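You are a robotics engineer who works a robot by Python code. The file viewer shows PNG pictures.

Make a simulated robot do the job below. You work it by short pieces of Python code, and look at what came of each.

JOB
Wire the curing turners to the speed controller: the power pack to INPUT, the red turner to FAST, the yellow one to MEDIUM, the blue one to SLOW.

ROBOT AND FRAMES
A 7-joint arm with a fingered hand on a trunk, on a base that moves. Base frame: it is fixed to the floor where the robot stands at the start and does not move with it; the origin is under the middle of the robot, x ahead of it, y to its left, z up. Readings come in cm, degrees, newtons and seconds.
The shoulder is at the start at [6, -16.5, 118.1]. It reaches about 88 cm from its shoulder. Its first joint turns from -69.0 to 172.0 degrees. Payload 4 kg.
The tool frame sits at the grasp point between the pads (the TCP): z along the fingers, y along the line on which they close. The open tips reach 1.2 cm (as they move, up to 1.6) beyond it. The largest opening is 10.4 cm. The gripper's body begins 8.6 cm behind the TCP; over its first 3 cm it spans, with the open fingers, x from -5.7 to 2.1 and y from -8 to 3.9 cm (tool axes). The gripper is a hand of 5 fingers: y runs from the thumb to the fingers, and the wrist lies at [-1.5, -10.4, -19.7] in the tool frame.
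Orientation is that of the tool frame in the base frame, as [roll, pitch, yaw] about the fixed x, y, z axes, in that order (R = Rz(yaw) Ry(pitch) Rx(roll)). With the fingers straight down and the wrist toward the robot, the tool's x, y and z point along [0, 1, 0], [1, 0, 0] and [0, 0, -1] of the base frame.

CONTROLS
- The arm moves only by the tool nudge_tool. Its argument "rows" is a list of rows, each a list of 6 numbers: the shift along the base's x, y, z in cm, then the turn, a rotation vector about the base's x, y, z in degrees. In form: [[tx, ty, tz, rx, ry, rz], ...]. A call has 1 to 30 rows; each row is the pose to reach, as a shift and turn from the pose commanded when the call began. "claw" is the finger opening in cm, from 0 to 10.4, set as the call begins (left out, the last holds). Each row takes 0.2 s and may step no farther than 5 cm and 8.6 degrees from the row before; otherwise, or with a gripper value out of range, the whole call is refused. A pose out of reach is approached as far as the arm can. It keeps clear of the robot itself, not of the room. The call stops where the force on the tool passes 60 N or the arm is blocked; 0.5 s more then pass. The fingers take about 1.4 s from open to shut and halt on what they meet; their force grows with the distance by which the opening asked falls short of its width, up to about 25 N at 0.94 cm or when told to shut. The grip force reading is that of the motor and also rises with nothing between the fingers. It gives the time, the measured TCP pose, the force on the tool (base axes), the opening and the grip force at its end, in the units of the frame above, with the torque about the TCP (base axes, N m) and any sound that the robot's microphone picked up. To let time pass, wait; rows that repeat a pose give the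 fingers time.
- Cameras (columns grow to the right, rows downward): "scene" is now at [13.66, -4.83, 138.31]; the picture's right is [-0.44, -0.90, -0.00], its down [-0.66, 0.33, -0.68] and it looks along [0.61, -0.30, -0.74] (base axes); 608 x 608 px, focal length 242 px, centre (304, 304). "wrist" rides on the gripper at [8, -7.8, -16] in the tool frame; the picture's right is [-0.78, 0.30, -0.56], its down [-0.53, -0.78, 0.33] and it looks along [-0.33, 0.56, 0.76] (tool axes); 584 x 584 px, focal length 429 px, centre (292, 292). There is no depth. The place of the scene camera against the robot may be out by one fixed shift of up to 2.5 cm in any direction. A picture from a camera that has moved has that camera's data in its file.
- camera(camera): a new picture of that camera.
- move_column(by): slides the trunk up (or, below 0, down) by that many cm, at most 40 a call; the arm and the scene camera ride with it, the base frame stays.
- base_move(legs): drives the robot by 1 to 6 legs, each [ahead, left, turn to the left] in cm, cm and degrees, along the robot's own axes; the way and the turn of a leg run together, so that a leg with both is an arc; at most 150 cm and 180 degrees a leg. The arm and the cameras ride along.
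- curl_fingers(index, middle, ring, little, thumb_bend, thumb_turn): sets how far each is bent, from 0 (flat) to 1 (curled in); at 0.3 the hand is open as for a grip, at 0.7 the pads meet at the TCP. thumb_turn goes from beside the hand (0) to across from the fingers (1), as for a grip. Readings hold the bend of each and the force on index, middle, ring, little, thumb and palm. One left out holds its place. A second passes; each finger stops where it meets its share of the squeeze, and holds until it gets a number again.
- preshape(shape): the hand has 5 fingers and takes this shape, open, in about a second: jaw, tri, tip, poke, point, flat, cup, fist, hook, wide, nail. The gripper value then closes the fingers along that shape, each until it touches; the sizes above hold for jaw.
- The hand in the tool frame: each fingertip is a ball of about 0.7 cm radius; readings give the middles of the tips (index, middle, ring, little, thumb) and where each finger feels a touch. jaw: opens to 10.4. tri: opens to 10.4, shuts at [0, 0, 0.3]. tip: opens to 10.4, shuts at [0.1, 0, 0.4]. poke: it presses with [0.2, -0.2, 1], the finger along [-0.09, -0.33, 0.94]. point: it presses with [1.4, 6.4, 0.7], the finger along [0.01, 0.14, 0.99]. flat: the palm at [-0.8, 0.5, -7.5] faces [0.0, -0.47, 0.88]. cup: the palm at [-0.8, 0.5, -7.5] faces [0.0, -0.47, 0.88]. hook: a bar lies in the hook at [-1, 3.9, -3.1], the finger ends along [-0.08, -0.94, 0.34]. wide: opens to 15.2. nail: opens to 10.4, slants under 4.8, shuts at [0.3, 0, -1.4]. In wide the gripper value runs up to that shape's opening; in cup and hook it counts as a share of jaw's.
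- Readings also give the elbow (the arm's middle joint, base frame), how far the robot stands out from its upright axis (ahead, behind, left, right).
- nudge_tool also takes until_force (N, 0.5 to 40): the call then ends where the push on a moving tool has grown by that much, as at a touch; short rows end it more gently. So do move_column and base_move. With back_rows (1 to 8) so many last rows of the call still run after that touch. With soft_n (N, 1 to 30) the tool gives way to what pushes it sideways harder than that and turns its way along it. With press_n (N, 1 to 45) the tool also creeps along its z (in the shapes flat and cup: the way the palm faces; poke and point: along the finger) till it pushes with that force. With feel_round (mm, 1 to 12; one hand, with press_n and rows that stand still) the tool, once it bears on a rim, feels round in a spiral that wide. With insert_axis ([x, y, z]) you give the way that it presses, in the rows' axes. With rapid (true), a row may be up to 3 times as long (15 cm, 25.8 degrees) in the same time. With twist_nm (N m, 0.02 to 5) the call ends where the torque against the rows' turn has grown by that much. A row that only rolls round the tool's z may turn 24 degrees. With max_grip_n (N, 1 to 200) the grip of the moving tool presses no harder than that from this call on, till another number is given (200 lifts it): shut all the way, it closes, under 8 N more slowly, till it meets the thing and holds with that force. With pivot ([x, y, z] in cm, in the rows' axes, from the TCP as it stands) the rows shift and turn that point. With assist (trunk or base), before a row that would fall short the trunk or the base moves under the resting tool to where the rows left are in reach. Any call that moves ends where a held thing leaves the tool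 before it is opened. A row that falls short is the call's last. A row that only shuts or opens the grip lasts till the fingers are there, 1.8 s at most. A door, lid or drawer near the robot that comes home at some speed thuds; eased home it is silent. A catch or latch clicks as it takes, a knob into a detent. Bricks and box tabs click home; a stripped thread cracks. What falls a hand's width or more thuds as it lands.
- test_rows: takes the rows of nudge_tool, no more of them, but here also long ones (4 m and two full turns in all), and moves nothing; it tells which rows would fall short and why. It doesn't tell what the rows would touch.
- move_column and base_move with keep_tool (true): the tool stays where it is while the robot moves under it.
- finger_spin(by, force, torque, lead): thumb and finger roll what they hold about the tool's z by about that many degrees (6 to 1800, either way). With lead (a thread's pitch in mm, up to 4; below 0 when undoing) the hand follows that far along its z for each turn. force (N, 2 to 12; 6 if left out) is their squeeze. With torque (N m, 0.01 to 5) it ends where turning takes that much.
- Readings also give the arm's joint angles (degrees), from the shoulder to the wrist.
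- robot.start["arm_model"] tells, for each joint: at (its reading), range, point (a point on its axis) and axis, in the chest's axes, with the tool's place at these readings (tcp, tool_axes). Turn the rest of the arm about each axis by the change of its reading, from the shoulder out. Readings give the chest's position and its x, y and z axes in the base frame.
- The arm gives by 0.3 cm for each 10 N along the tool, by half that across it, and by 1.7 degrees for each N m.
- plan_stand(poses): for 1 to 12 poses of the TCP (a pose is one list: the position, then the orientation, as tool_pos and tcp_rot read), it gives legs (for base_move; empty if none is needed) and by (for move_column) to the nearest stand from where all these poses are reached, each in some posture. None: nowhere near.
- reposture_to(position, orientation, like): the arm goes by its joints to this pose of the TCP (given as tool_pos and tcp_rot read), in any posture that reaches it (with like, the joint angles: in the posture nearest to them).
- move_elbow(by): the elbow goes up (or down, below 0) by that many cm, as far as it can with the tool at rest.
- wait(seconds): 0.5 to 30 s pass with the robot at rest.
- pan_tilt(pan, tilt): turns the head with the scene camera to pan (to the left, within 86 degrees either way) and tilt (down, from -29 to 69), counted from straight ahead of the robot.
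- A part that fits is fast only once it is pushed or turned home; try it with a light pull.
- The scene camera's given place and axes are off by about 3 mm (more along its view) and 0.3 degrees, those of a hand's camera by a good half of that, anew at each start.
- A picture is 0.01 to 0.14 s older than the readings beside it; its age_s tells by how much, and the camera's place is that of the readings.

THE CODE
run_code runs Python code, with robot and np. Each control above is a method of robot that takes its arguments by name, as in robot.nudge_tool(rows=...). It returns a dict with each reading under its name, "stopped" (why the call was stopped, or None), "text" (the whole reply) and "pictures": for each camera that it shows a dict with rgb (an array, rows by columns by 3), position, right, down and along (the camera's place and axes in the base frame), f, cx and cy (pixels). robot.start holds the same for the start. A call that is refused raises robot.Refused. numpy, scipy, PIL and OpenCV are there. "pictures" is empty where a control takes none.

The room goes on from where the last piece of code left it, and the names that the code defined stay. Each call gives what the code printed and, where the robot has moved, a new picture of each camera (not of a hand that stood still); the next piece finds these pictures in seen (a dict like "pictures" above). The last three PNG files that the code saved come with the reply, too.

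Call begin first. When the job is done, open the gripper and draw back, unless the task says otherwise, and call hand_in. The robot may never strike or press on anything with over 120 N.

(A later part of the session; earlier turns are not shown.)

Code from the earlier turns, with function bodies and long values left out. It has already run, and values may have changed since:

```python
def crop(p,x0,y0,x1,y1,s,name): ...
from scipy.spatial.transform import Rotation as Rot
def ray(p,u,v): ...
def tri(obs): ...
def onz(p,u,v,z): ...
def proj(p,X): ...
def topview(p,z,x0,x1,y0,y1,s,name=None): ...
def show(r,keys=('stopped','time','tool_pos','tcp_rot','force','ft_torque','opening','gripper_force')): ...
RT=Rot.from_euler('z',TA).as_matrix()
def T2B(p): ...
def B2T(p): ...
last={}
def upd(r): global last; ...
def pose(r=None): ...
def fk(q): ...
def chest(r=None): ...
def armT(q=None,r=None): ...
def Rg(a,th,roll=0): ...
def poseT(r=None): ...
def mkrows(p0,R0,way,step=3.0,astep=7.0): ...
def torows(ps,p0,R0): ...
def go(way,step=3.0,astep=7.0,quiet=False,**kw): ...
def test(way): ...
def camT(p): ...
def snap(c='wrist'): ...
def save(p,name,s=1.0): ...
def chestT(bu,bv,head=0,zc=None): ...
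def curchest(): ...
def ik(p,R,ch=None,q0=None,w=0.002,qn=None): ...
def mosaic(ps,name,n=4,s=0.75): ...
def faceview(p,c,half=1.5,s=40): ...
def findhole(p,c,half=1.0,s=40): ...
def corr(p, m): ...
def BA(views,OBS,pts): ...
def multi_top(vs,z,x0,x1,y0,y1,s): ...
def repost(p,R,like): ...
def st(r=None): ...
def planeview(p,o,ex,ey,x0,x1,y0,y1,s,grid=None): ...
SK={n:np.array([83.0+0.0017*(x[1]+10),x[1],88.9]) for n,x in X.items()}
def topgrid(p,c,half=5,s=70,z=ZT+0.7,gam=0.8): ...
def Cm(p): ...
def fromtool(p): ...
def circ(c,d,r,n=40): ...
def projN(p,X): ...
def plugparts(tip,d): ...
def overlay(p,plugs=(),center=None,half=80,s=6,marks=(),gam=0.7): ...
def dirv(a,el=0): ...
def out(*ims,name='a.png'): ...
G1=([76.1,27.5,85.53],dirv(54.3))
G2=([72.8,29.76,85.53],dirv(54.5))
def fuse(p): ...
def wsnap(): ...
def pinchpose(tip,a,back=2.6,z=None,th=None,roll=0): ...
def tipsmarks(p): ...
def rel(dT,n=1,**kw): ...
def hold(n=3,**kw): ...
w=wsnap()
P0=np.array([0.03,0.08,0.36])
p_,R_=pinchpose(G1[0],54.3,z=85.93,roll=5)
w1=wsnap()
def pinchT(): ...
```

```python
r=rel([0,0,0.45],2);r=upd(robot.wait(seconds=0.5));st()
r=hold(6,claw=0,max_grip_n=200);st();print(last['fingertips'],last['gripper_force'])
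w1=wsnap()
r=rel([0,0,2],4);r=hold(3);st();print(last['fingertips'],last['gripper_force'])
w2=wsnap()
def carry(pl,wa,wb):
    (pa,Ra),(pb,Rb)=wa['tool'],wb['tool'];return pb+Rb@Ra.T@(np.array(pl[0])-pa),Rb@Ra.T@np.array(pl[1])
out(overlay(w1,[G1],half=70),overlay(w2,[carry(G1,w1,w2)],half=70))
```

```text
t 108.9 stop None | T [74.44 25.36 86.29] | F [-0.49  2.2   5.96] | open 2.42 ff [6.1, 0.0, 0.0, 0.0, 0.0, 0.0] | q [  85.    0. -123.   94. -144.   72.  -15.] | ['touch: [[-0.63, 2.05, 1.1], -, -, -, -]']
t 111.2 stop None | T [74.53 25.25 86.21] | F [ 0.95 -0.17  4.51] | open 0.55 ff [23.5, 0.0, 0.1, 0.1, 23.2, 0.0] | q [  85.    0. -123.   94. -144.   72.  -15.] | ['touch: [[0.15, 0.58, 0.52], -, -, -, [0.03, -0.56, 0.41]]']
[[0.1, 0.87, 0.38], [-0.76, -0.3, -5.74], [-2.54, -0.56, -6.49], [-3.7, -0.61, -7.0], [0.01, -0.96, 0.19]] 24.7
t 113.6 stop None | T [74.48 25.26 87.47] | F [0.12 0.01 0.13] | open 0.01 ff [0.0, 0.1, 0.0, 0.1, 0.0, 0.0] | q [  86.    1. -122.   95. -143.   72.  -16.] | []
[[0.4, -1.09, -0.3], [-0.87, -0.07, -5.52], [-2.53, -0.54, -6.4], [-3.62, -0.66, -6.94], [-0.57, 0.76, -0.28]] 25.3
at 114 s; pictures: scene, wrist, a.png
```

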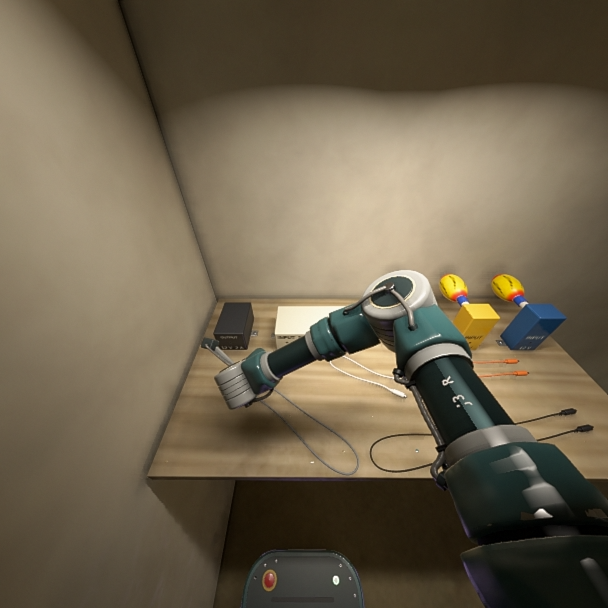

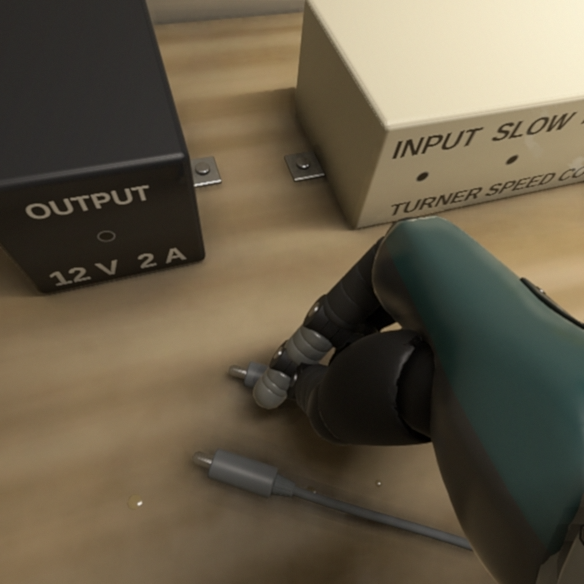

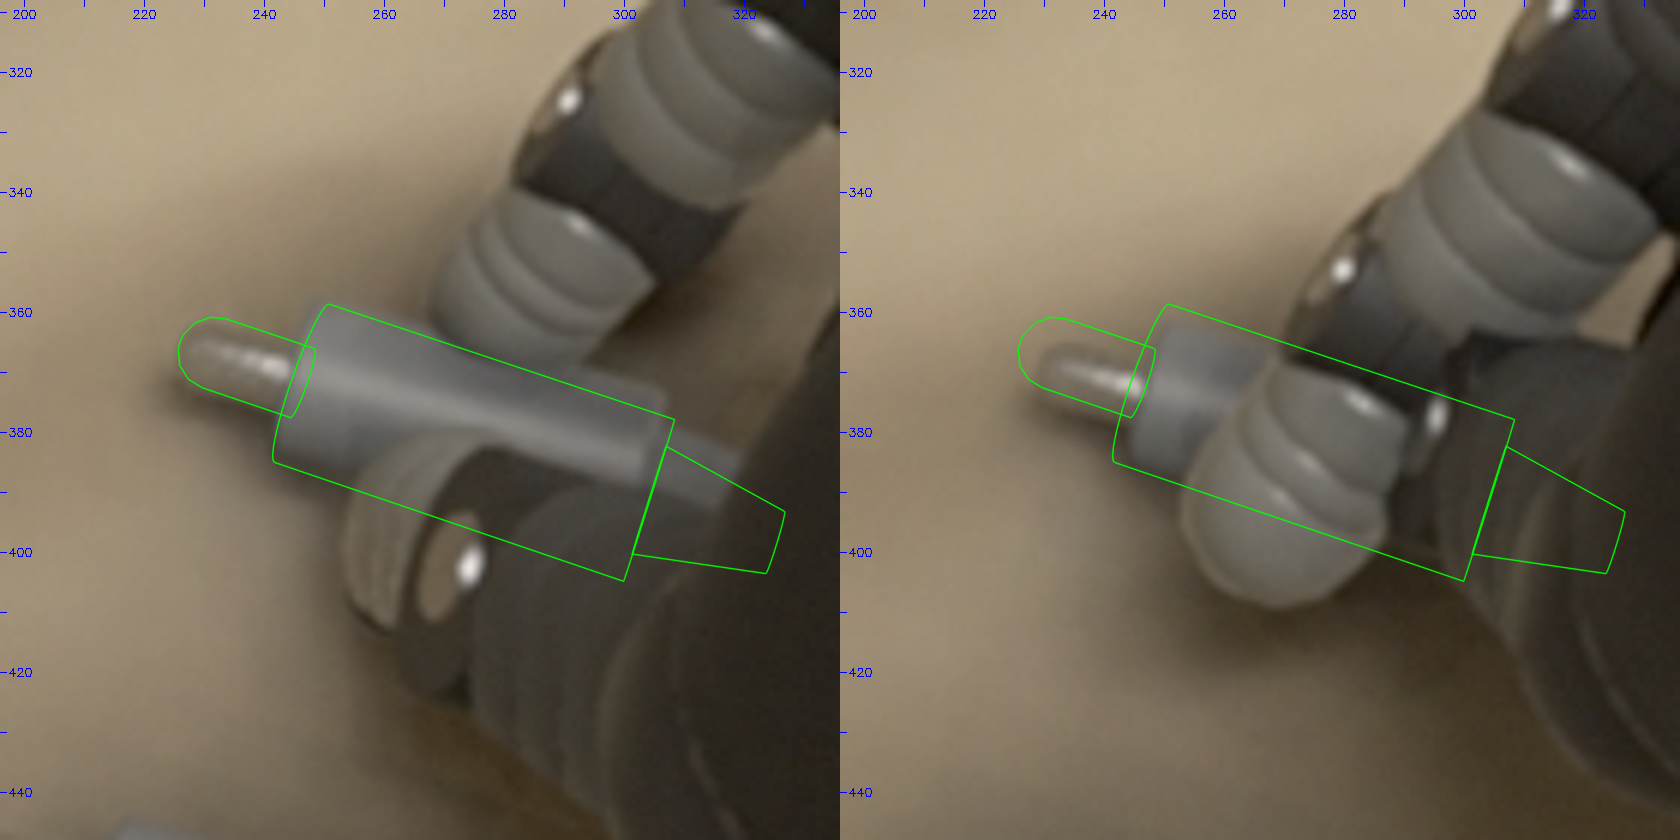

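```python
r=rel([0,0,4],2)
r=upd(robot.preshape(shape='nail'))
r=hold(4,claw=2.4);st();print(last['fingertips'])
P0=np.array([0.25,0.05,-1.4])
TH=15
go(pinchpose(G1[0],54.3,z=88.5),step=1.5)
w=wsnap();print(pinchT())
out(overlay(w,[G1],marks=tipsmarks(w),half=90,s=5))
```

```text
t 117.9 stop None | T [74.64 25.12 91.57] | F [-0.    0.11 -0.12] | open 2.29 ff [0.0, 0.1, 0.0, 0.1, 0.1, 0.1] | q [  90.    2. -119.   99. -139.   74.  -18.] | []
[[0.26, 1.91, -1.25], [-0.88, -0.42, -4.73], [-2.46, -0.75, -5.51], [-3.57, -0.74, -6.21], [0.12, -2.06, -1.52]]
t 119.2 stop None | T [74.53 25.69 87.01] | F [-0.25 -0.26  0.3 ] | open 2.28 ff [0.1, 0.0, 0.1, 0.0, 0.0, 0.0] | q [  84.   -5. -118.   86. -132.   81.  -34.] | []
[74.51 25.56 88.43]
at 119 s; pictures: scene, wrist, a.png
```

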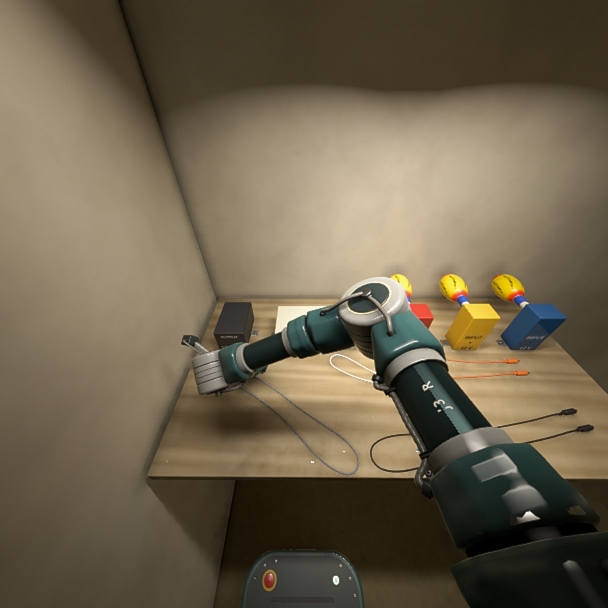

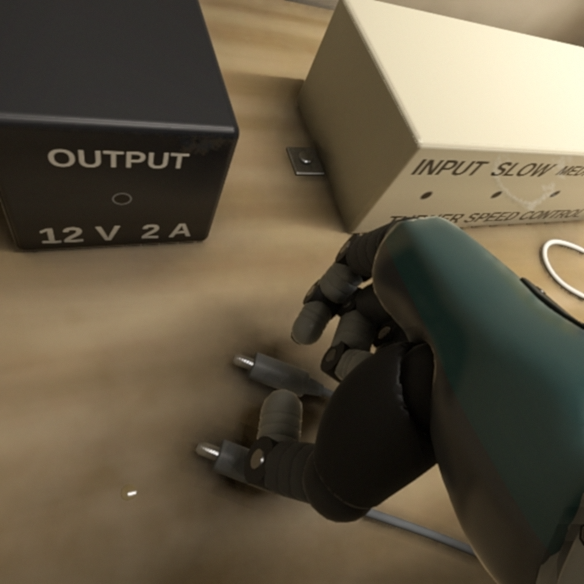

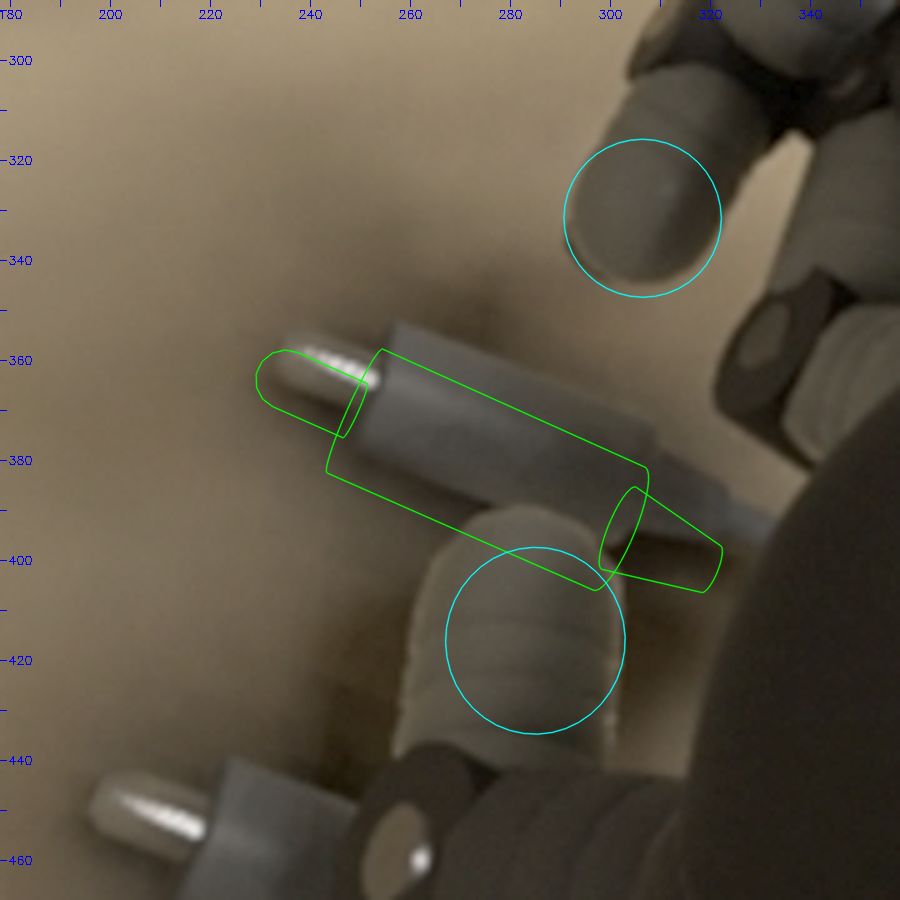

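```python
ZP=85.58
def plug_from(p,uvtip,uvrear,z=None):
    z=z or ZP
    a=onz(p,*uvtip,z);b=onz(p,*uvrear,z);d=a-b;L=np.linalg.norm(d);d/=L
    ang=np.degrees(np.arctan2(d[1],d[0]));print('plug',a,'len',round(L,2),'ang',round(ang,1))
    return (a,d),ang
G1,ang=plug_from(w,(232.5,358),(323,391))
out(overlay(w,[G1],half=70))
go(pinchpose(G1[0],ang,z=86.9),step=0.5,until_force=3)
r=rel([0,0,-1.5],15,until_force=3);st();print(pinchT(),last['fingertips'])
w=wsnap();out(overlay(w,[G1],marks=tipsmarks(w),half=90,s=5),name='b.png')
```

```text
plug [76.23 27.34 85.58] len 4.74 ang 58.6
t 120.5 stop None | T [75.02 25.12 85.6 ] | F [-0.59  0.38  0.1 ] | open 2.28 ff [0.1, 0.1, 0.0, 0.0, 0.1, 0.1] | q [  79.   -1. -114.   86. -139.   80.  -40.] | []
t 122.2 stop stopped in row 6: the force on the tool changed by as much as was asked; the commanded pose now lies on the row's line, as far along as the tool got | T [74.77 25.2  85.16] | F [-0.26 -1.18  1.7 ] | open 2.28 ff [0.1, 0.0, 0.1, 0.1, 2.0, 0.1] | q [  79.   -1. -114.   86. -139.   80.  -40.] | ['touch: [-, -, -, -, [-0.27, -4.42, -1.18]]', "stopped in row 6: the force on the tool changed by as much as was asked; the commanded pose now lies on the row's line, as far along as the tool got"]
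[74.75 25.07 86.58] [[0.26, 1.91, -1.25], [-0.88, -0.42, -4.73], [-2.46, -0.75, -5.51], [-3.57, -0.74, -6.21], [0.12, -2.06, -1.52]]
at 122 s; pictures: scene, wrist, a.png, b.png
```

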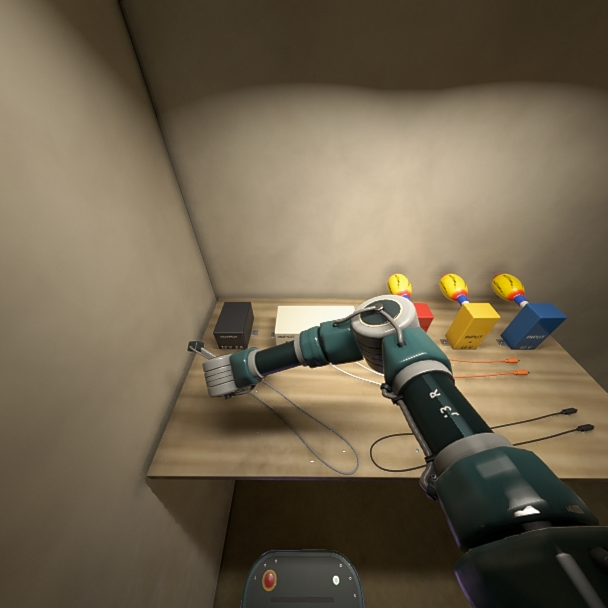

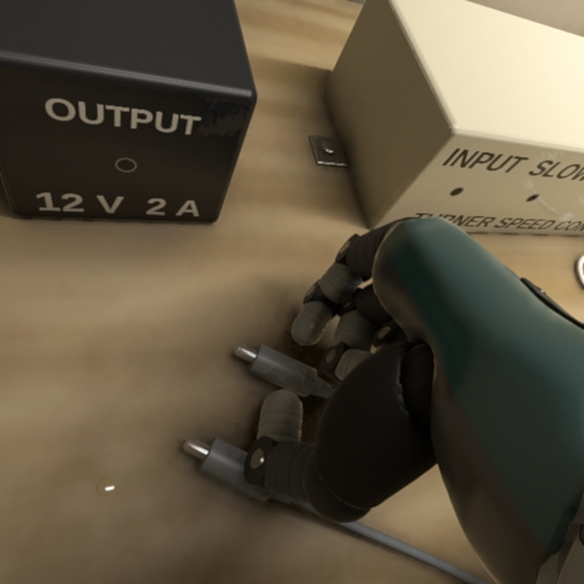

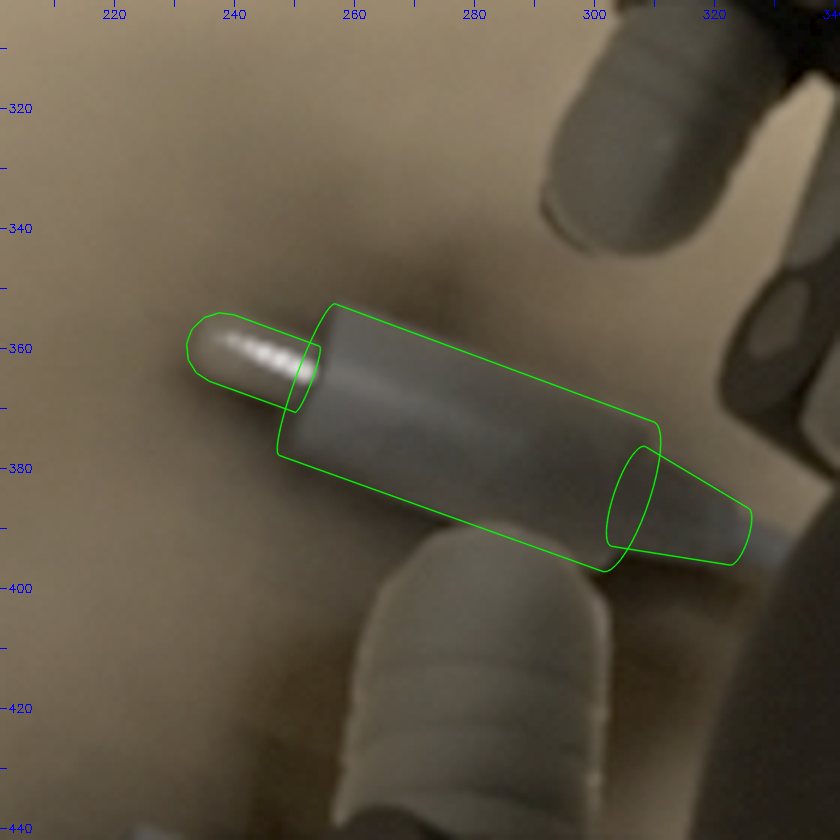

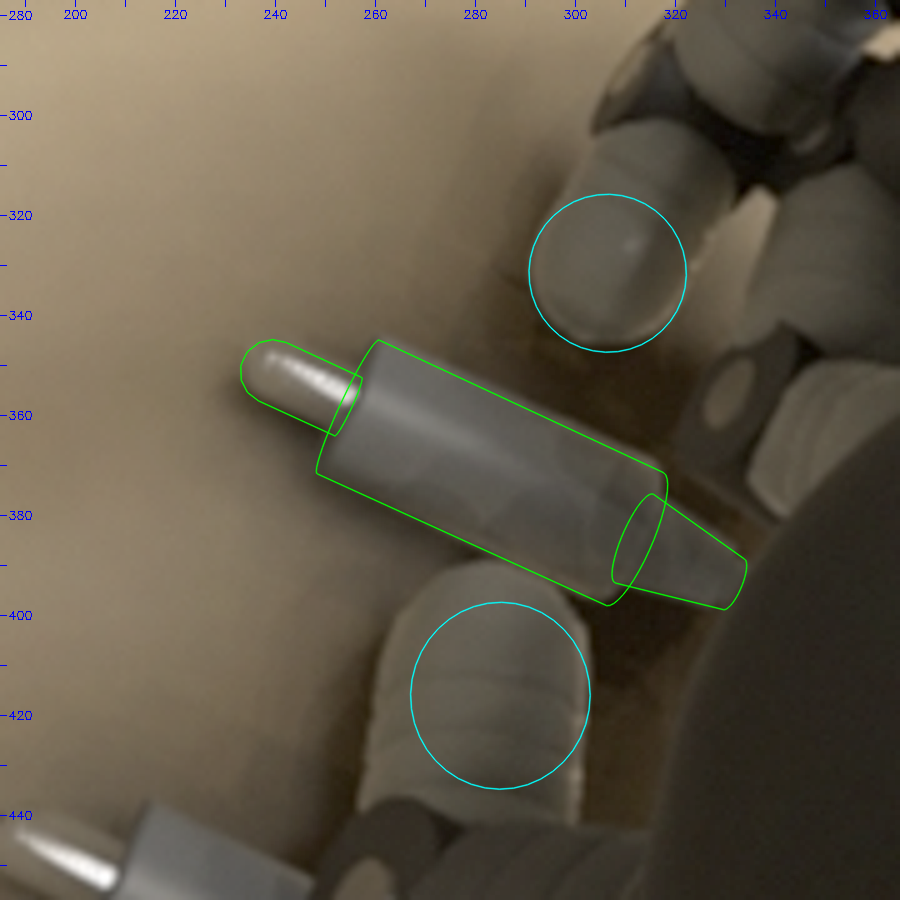

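```python
r=rel([0,0,2.5],3)
go(pinchpose(G2[0],55,z=88.5),step=1.5)
w=wsnap();print(pinchT())
out(overlay(w,[G2],marks=tipsmarks(w),half=90,s=5))
```

```text
t 124.2 stop None | T [71.31 27.65 87.17] | F [ 0.31  0.48 -0.2 ] | open 2.28 ff [0.0, 0.0, 0.0, 0.0, 0.1, 0.1] | q [  73.   -4. -105.   88. -144.   93.  -40.] | []
[71.28 27.53 88.59]
at 124 s; pictures: scene, wrist, a.png
```

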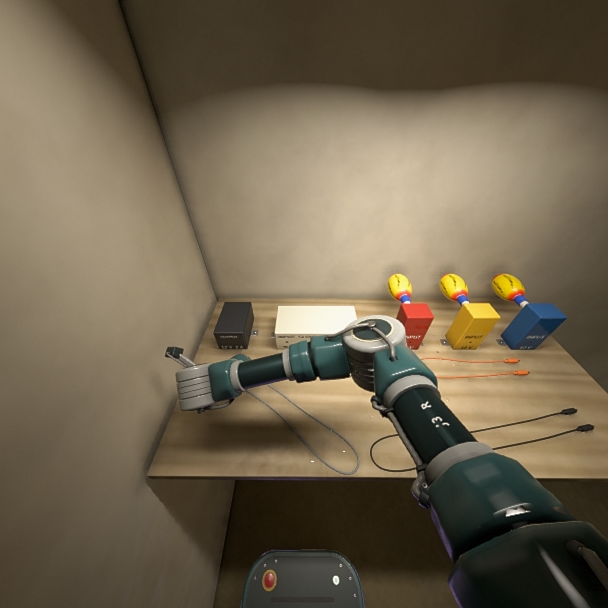

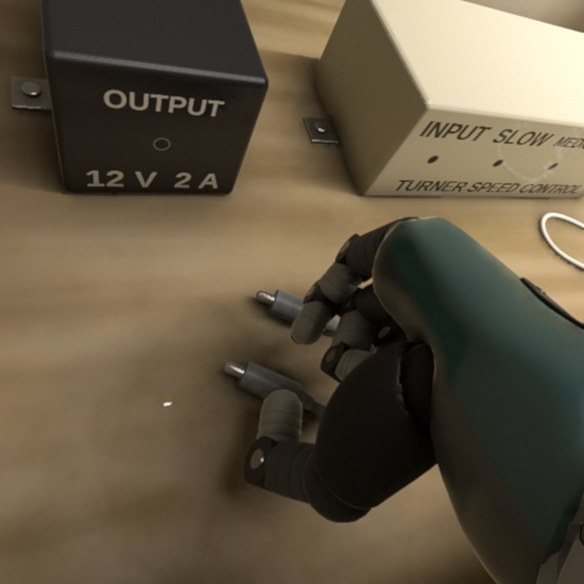

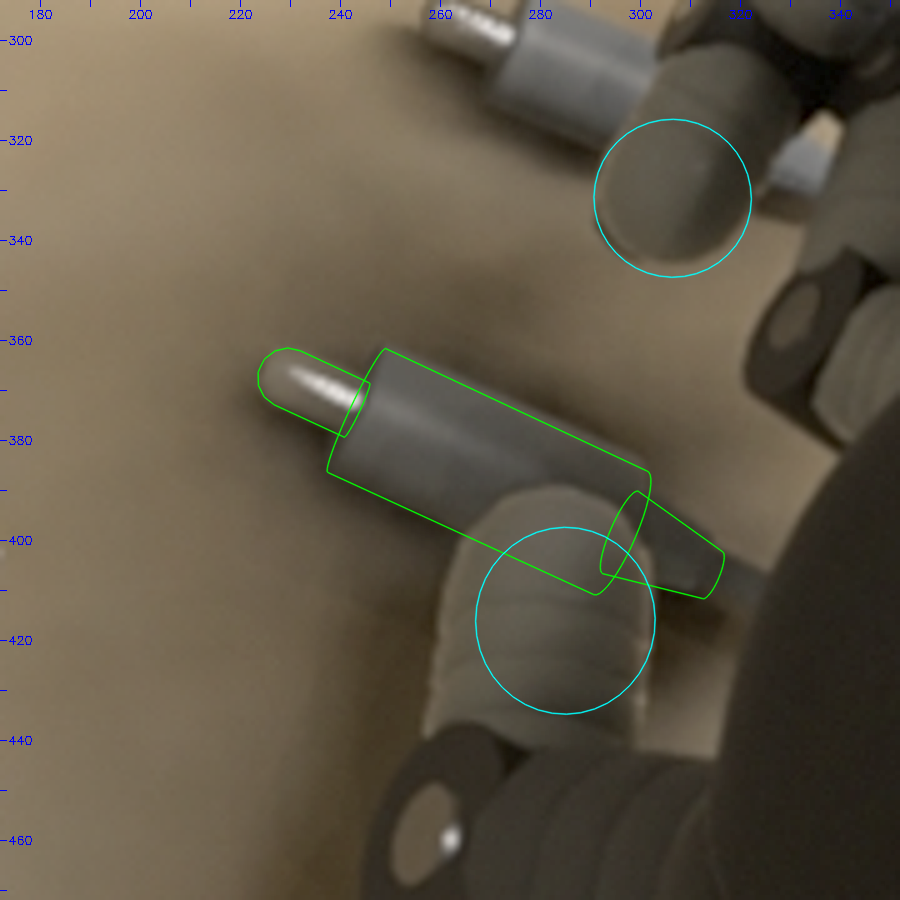

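```python
G2=([72.8,29.76,ZP],dirv(55))
go(pinchpose(G2[0],55,z=86.9),step=0.5,until_force=3)
r=rel([0,0,-1.5],15,until_force=3);st();print(pinchT(),last['fingertips'])
w=wsnap();out(overlay(w,[G2],marks=tipsmarks(w),half=90,s=5),name='b.png')
```

```text
t 125.6 stop None | T [71.28 27.93 85.55] | F [ 0.22 -0.06 -0.6 ] | open 2.28 ff [0.0, 0.1, 0.1, 0.0, 0.0, 0.0] | q [  66.   -3. -100.   86. -151.   95.  -44.] | []
t 128.9 stop stopped in row 14: the force on the tool changed by as much as was asked; the commanded pose now lies on the row's line, as far along as the tool got | T [71.16 27.8  84.42] | F [0.01 0.41 1.  ] | open 2.35 ff [0.4, 0.0, 0.0, 0.0, 0.9, 0.1] | q [  62.   -3.  -98.   85. -155.   95.  -46.] | ['touch: [[-0.21, 1.34, -0.87], -, -, -, [-0.08, -2.11, -0.67]]', "stopped in row 14: the force on the tool changed by as much as was asked; the commanded pose now lies on the row's line, as far along as the tool got"]
[71.13 27.67 85.84] [[0.18, 1.94, -1.36], [-0.85, -0.34, -4.7], [-2.46, -0.75, -5.51], [-3.57, -0.74, -6.21], [0.3, -2.01, -1.47]]
at 129 s; pictures: scene, wrist, b.png
```

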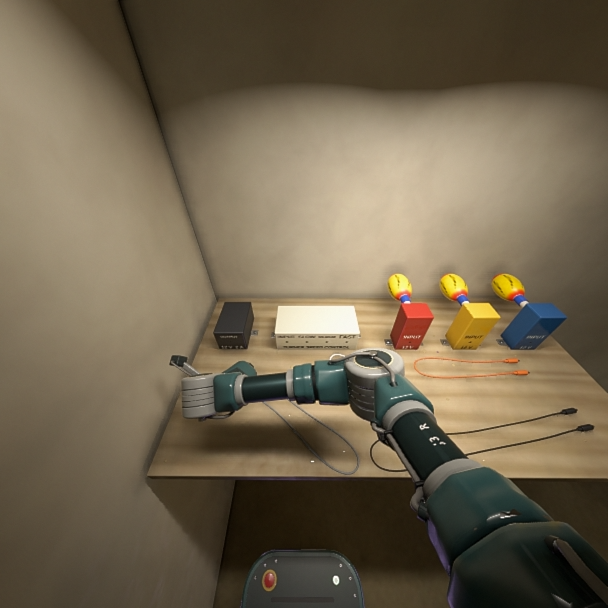

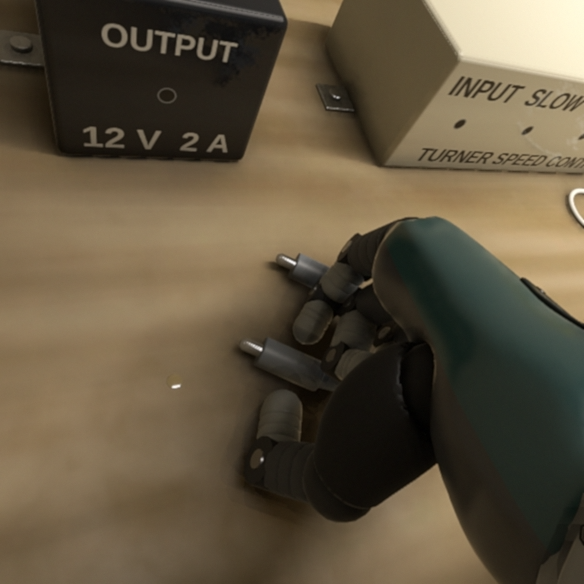

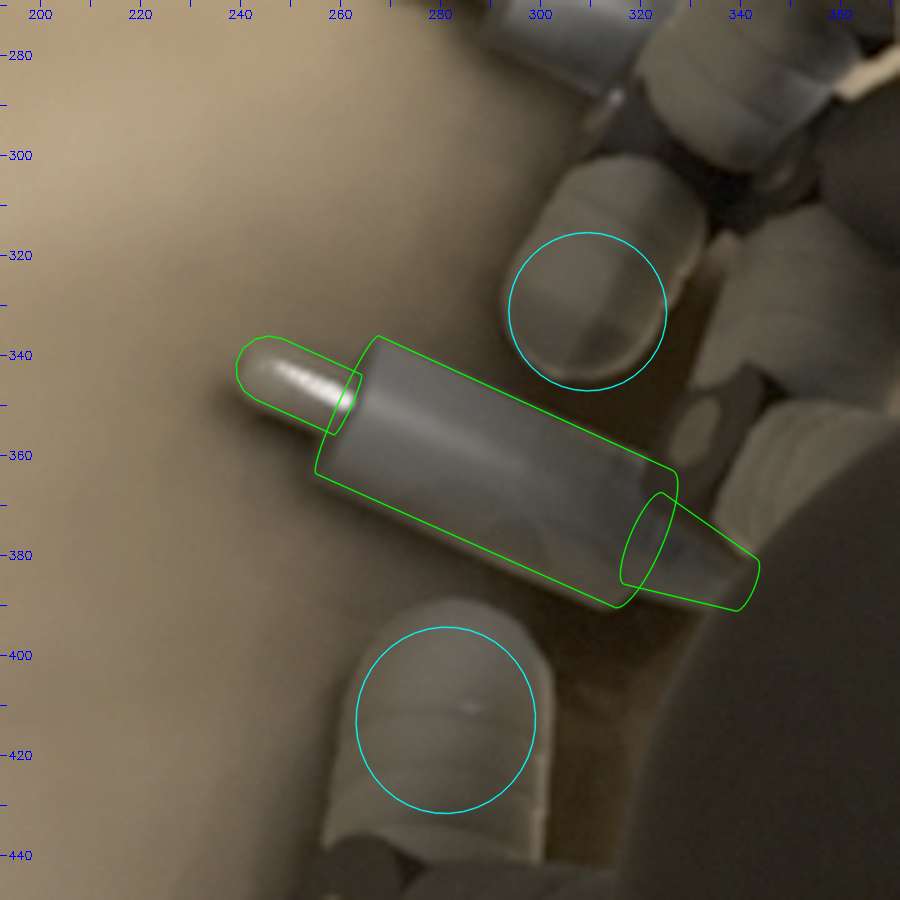

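```python
r=hold(3,press_n=3,insert_axis=[0,0,-1]);st()
r=hold(6,claw=0,max_grip_n=5,press_n=3,insert_axis=[0,0,-1]);st();print(pinchT(),last['fingertips'])
w1=wsnap()
r=rel([0,0,1.6],2);r=hold(2);st();print(last['fingertips'],last['gripper_force'])
w2=wsnap()
out(overlay(w1,[G2],half=70),overlay(w2,[carry(G2,w1,w2)],half=70))
```

```text
t 130.2 stop None | T [71.17 27.79 84.42] | F [0.28 0.21 2.63] | open 2.44 ff [0.1, 0.1, 0.0, 0.0, 3.4, 0.1] | q [  62.   -3.  -98.   85. -155.   95.  -46.] | ['touch: [-, -, -, -, [-0.12, -2.21, -0.82]]']
t 132.1 stop None | T [71.19 27.77 84.41] | F [-0.4  -0.04  2.55] | open 0.75 ff [5.7, 0.0, 0.0, 0.0, 5.9, 0.0] | q [  62.   -3.  -98.   85. -155.   95.  -46.] | ['touch: [[0.18, 0.7, -1.25], -, -, -, [0.17, -0.8, -1.3]]']
[71.15 27.64 85.83] [[0.4, 1.06, -1.29], [-0.93, -0.3, -5.32], [-2.51, -0.64, -6.08], [-3.52, -0.66, -6.75], [0.23, -1.29, -1.55]]
t 133.4 stop None | T [71.23 27.55 85.8 ] | F [-0.28  0.07 -0.34] | open 0.72 ff [3.2, 0.1, 0.1, 0.1, 3.2, 0.1] | q [  64.   -2.  -98.   87. -154.   96.  -47.] | ['touch: [[0.23, 0.45, -1.28], -, -, -, [0.28, -0.81, -1.37]]']
[[0.25, 0.99, -1.35], [-0.92, -0.25, -5.4], [-2.5, -0.6, -6.14], [-3.72, -0.72, -6.8], [0.23, -1.29, -1.55]] 2.8
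at 133 s; pictures: scene, wrist, a.png
```

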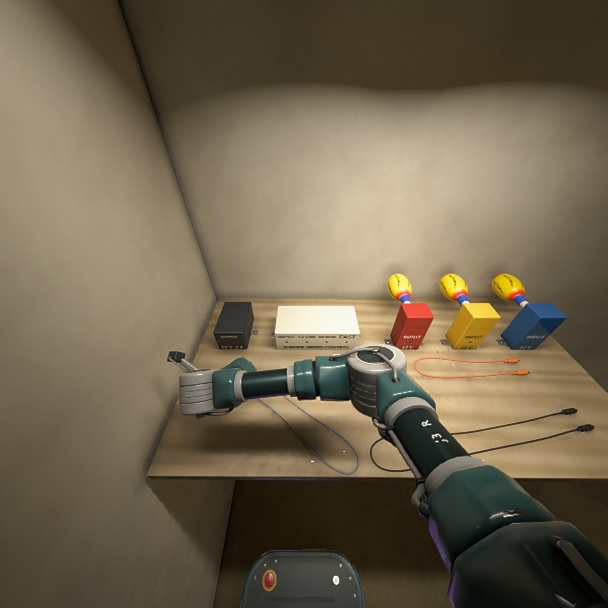

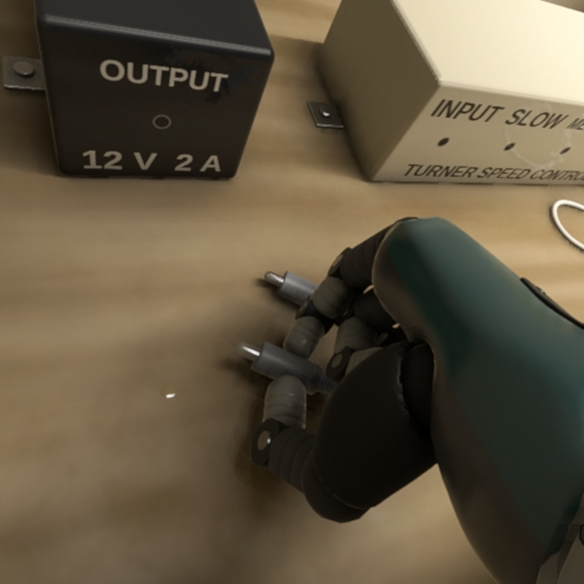

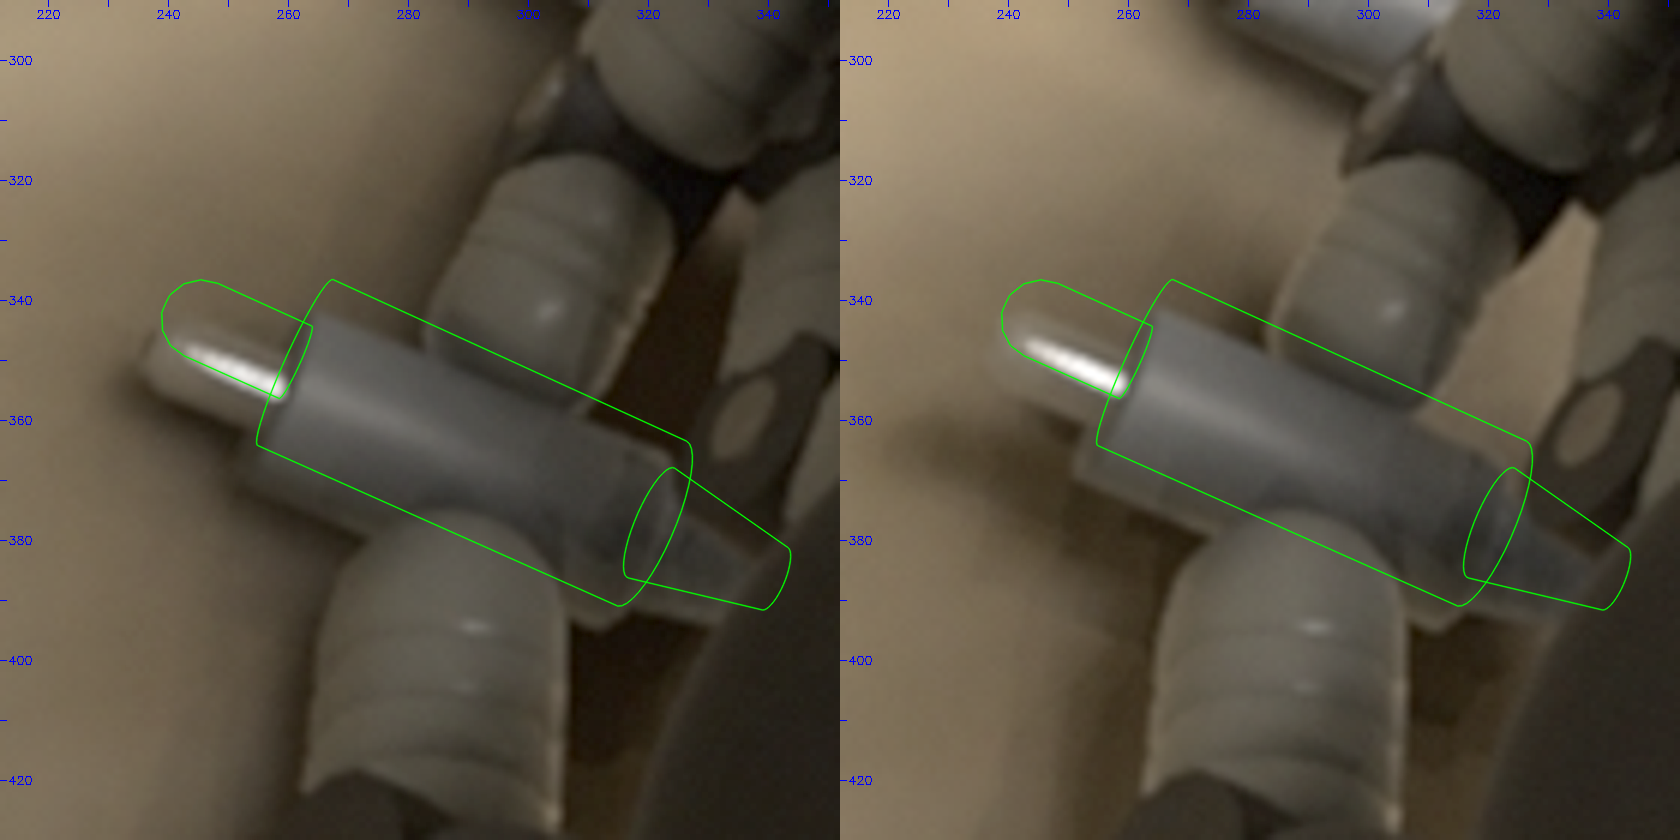

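```python
ws=[]
for g in [9,14]:
    r=hold(5,claw=0,max_grip_n=g);st();print(last['fingertips'][0],last['fingertips'][4],last['gripper_force']);ws.append(wsnap())
G2b,ang=plug_from(w1,(235.5,349.5),(339,388))
out(*[overlay(x,[carry(G2b,w1,x)],half=70) for x in ws])
```

```text
t 134.5 stop None | T [71.21 27.57 85.79] | F [ 0.07 -0.16  0.06] | open 0.71 ff [3.9, 0.0, 0.0, 0.1, 3.9, 0.0] | q [  64.   -2.  -98.   87. -154.   96.  -47.] | ['touch: [[0.31, 0.51, -1.25], -, -, -, [0.32, -0.8, -1.39]]']
[0.36, 0.99, -1.22] [0.23, -1.29, -1.55] 3.9
t 135.6 stop None | T [71.22 27.56 85.79] | F [ 0.2  -0.18 -0.13] | open 0.62 ff [6.8, 0.0, 0.0, 0.1, 6.9, 0.0] | q [  64.   -2.  -98.   87. -154.   96.  -47.] | ['touch: [[0.28, 0.57, -1.29], -, -, -, [0.33, -0.74, -1.32]]']
[0.4, 0.89, -1.3] [0.23, -1.29, -1.55] 6.1
plug [72.44 30.02 85.58] len 4.75 ang 59.0
at 136 s; pictures: scene, wrist, a.png
```

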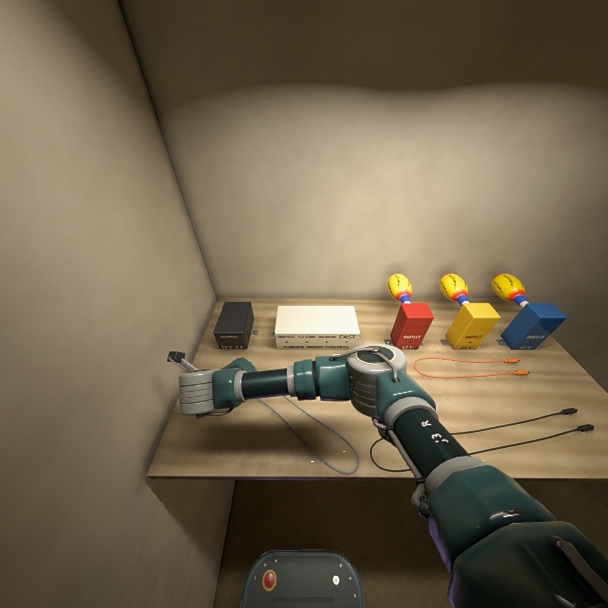

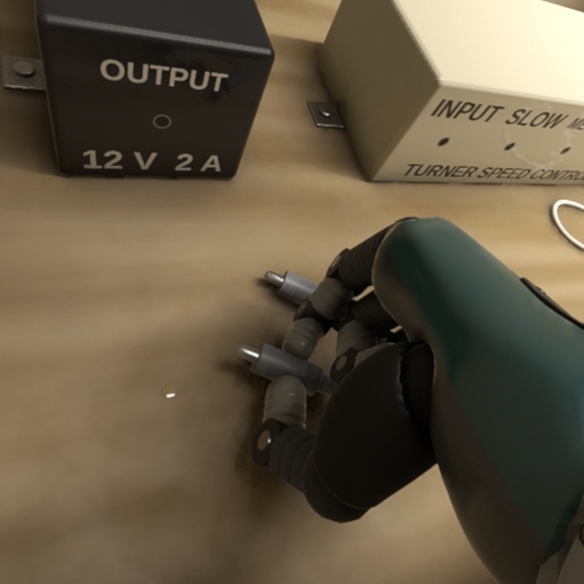

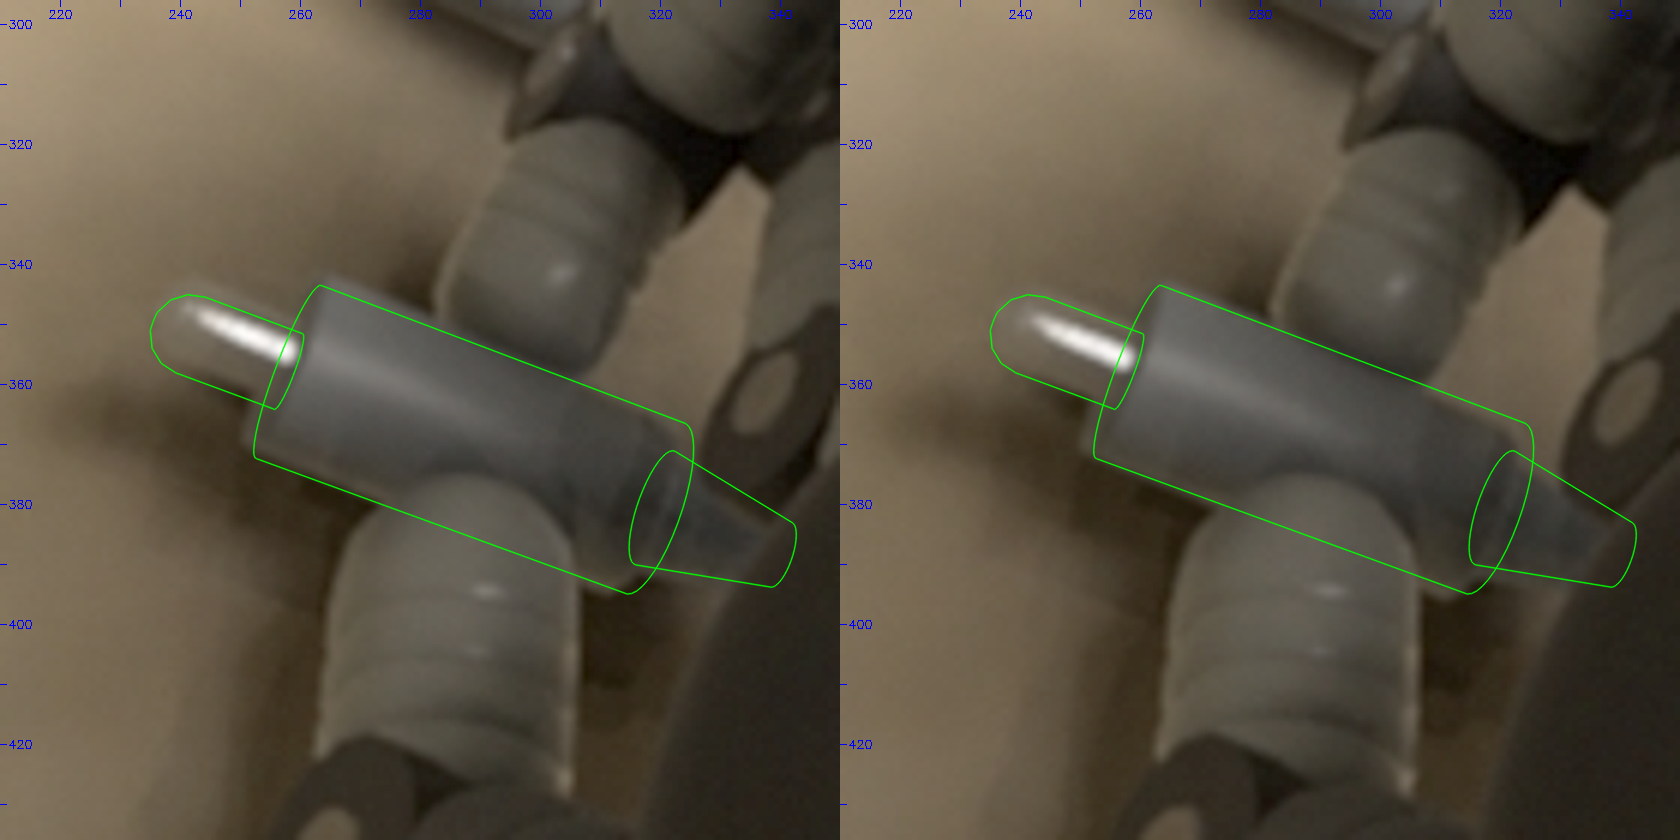

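```python
ws=[]
for g in [16,22]:
    r=hold(10,claw=0,max_grip_n=g);st();print(last['fingertips'][0],last['fingertips'][4],last['gripper_force']);ws.append(wsnap())
out(*[overlay(x,[carry(G2b,w1,x)],half=70) for x in ws])
```

```text
t 137.7 stop None | T [71.21 27.56 85.79] | F [ 0.02 -0.11 -0.16] | open 0.58 ff [7.2, 0.0, 0.0, 0.0, 7.3, 0.0] | q [  64.   -2.  -98.   87. -154.   96.  -47.] | ['touch: [[0.29, 0.36, -1.29], -, -, -, [0.26, -0.84, -1.47]]']
[0.29, 0.86, -1.31] [0.23, -1.29, -1.55] 6.8
t 139.8 stop None | T [71.21 27.56 85.79] | F [ 0.02 -0.12 -0.2 ] | open 0.59 ff [9.8, 0.0, 0.1, 0.1, 9.9, 0.1] | q [  64.   -2.  -98.   87. -154.   96.  -47.] | ['touch: [[0.34, 0.46, -1.25], -, -, -, [0.32, -0.78, -1.44]]']
[0.34, 0.88, -1.36] [0.26, -1.3, -1.52] 10.1
at 140 s; pictures: scene, wrist, a.png
```

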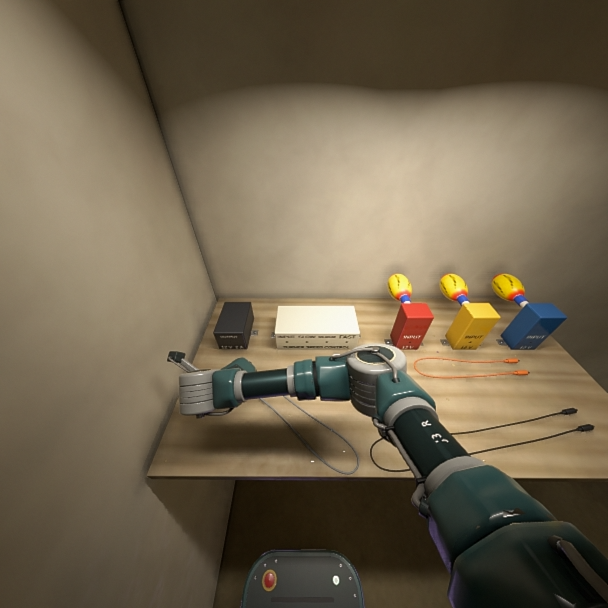

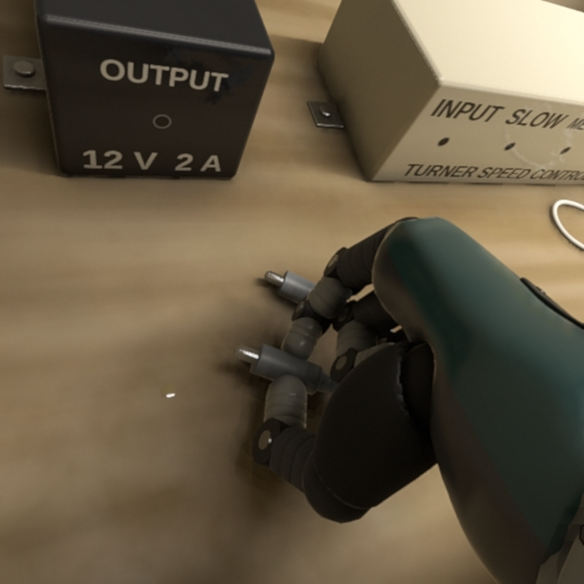

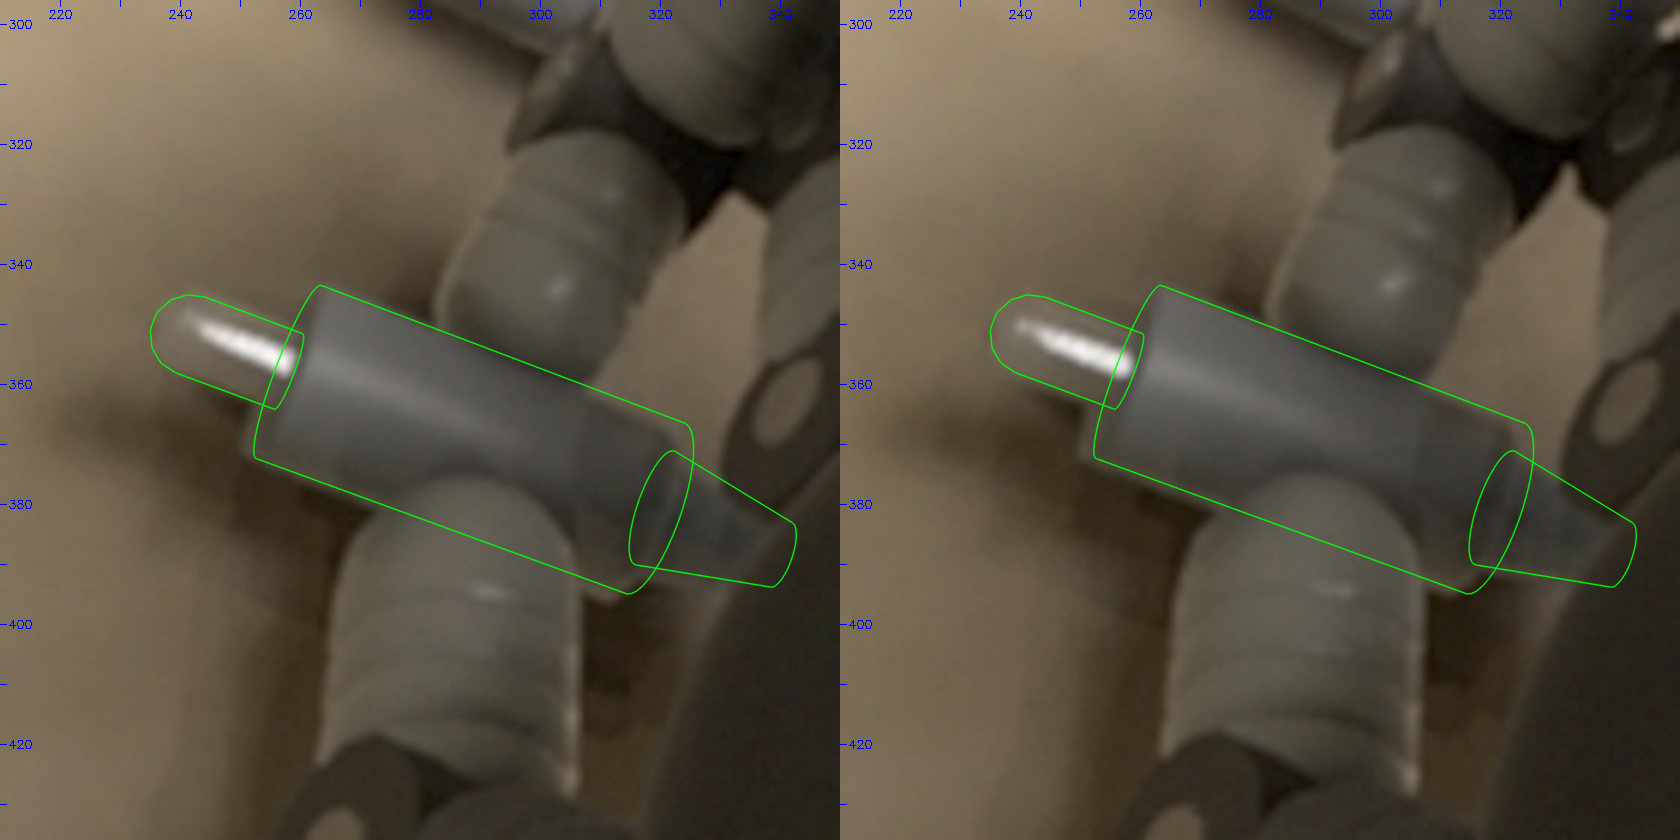

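```python
r=hold(8,claw=0,max_grip_n=30);st()
def totool(pl,w):
    tp,tR=w['tool'];return tR.T@(np.array(pl[0])-tp),tR.T@np.array(pl[1])
def toworld(pl,w=None):
    tp,tR=w['tool'] if w else poseT();return tp+tR@pl[0],tR@pl[1]
ZP=85.72
G2b,ang=plug_from(w1,(235.5,349.5),(339,388))
H=totool(G2b,w1);print(H)
def plugpose(H,tip,a=0,roll=0,el=0):
    # tool pose that puts the held plug's tip at tip, pointing at azimuth a
    d=H[1]/np.linalg.norm(H[1]);y=np.array([0,1.,0]);y-=d*(y@d);y/=np.linalg.norm(y);Ft=np.stack([d,y,np.cross(d,y)],1)
    dw=dirv(a,el);yw=np.array([np.sin(np.radians(a)),-np.cos(np.radians(a)),0]);yw=Rot.from_rotvec(dw*np.radians(roll)).as_matrix()@yw
    R=np.stack([dw,yw,np.cross(dw,yw)],1)@Ft.T
    return np.array(tip,float)-R@H[0],R
way=[plugpose(H,[72.5,30,89.5],55,0),plugpose(H,[74,31,89.5],30,20),plugpose(H,[75,31.4,89.1],0,30)]
print(test(way+[plugpose(H,[84,31.4,89.1],0,30)]).split('\n')[0])
go(way,step=1.5,astep=4)
w=wsnap();v2=[w]
out(overlay(w,[toworld(H,w)],half=70))
print(findhole(w,SK['pack']))
```

```text
t 141.5 stop None | T [71.22 27.56 85.79] | F [ 0.03 -0.09 -0.14] | open 0.58 ff [10.3, 0.1, 0.0, 0.0, 10.4, 0.0] | q [  64.   -2.  -98.   87. -154.   96.  -47.] | ['touch: [[0.38, 0.43, -1.27], -, -, -, [0.3, -0.84, -1.39]]']
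plug [72.4  30.06 85.72] len 4.71 ang 59.0
(array([ 2.78, -0.31, -0.65]), array([ 0.96, -0.07,  0.26]))
every row is in reach
t 145.7 stop None | T [72.48 32.06 87.86] | F [ 0.59  0.13 -0.6 ] | open 0.58 ff [10.1, 0.0, 0.1, 0.0, 10.1, 0.0] | q [  66.  -10.  -87.   69. -126.   94.    0.] | ['touch: [[0.29, 0.45, -1.24], -, -, -, [0.32, -0.86, -1.43]]']
(array([83.07, 31.32, 88.94]), array([ 42.71, 269.23]), 0.8782292008399963)
at 146 s; pictures: scene, wrist, a.png
```

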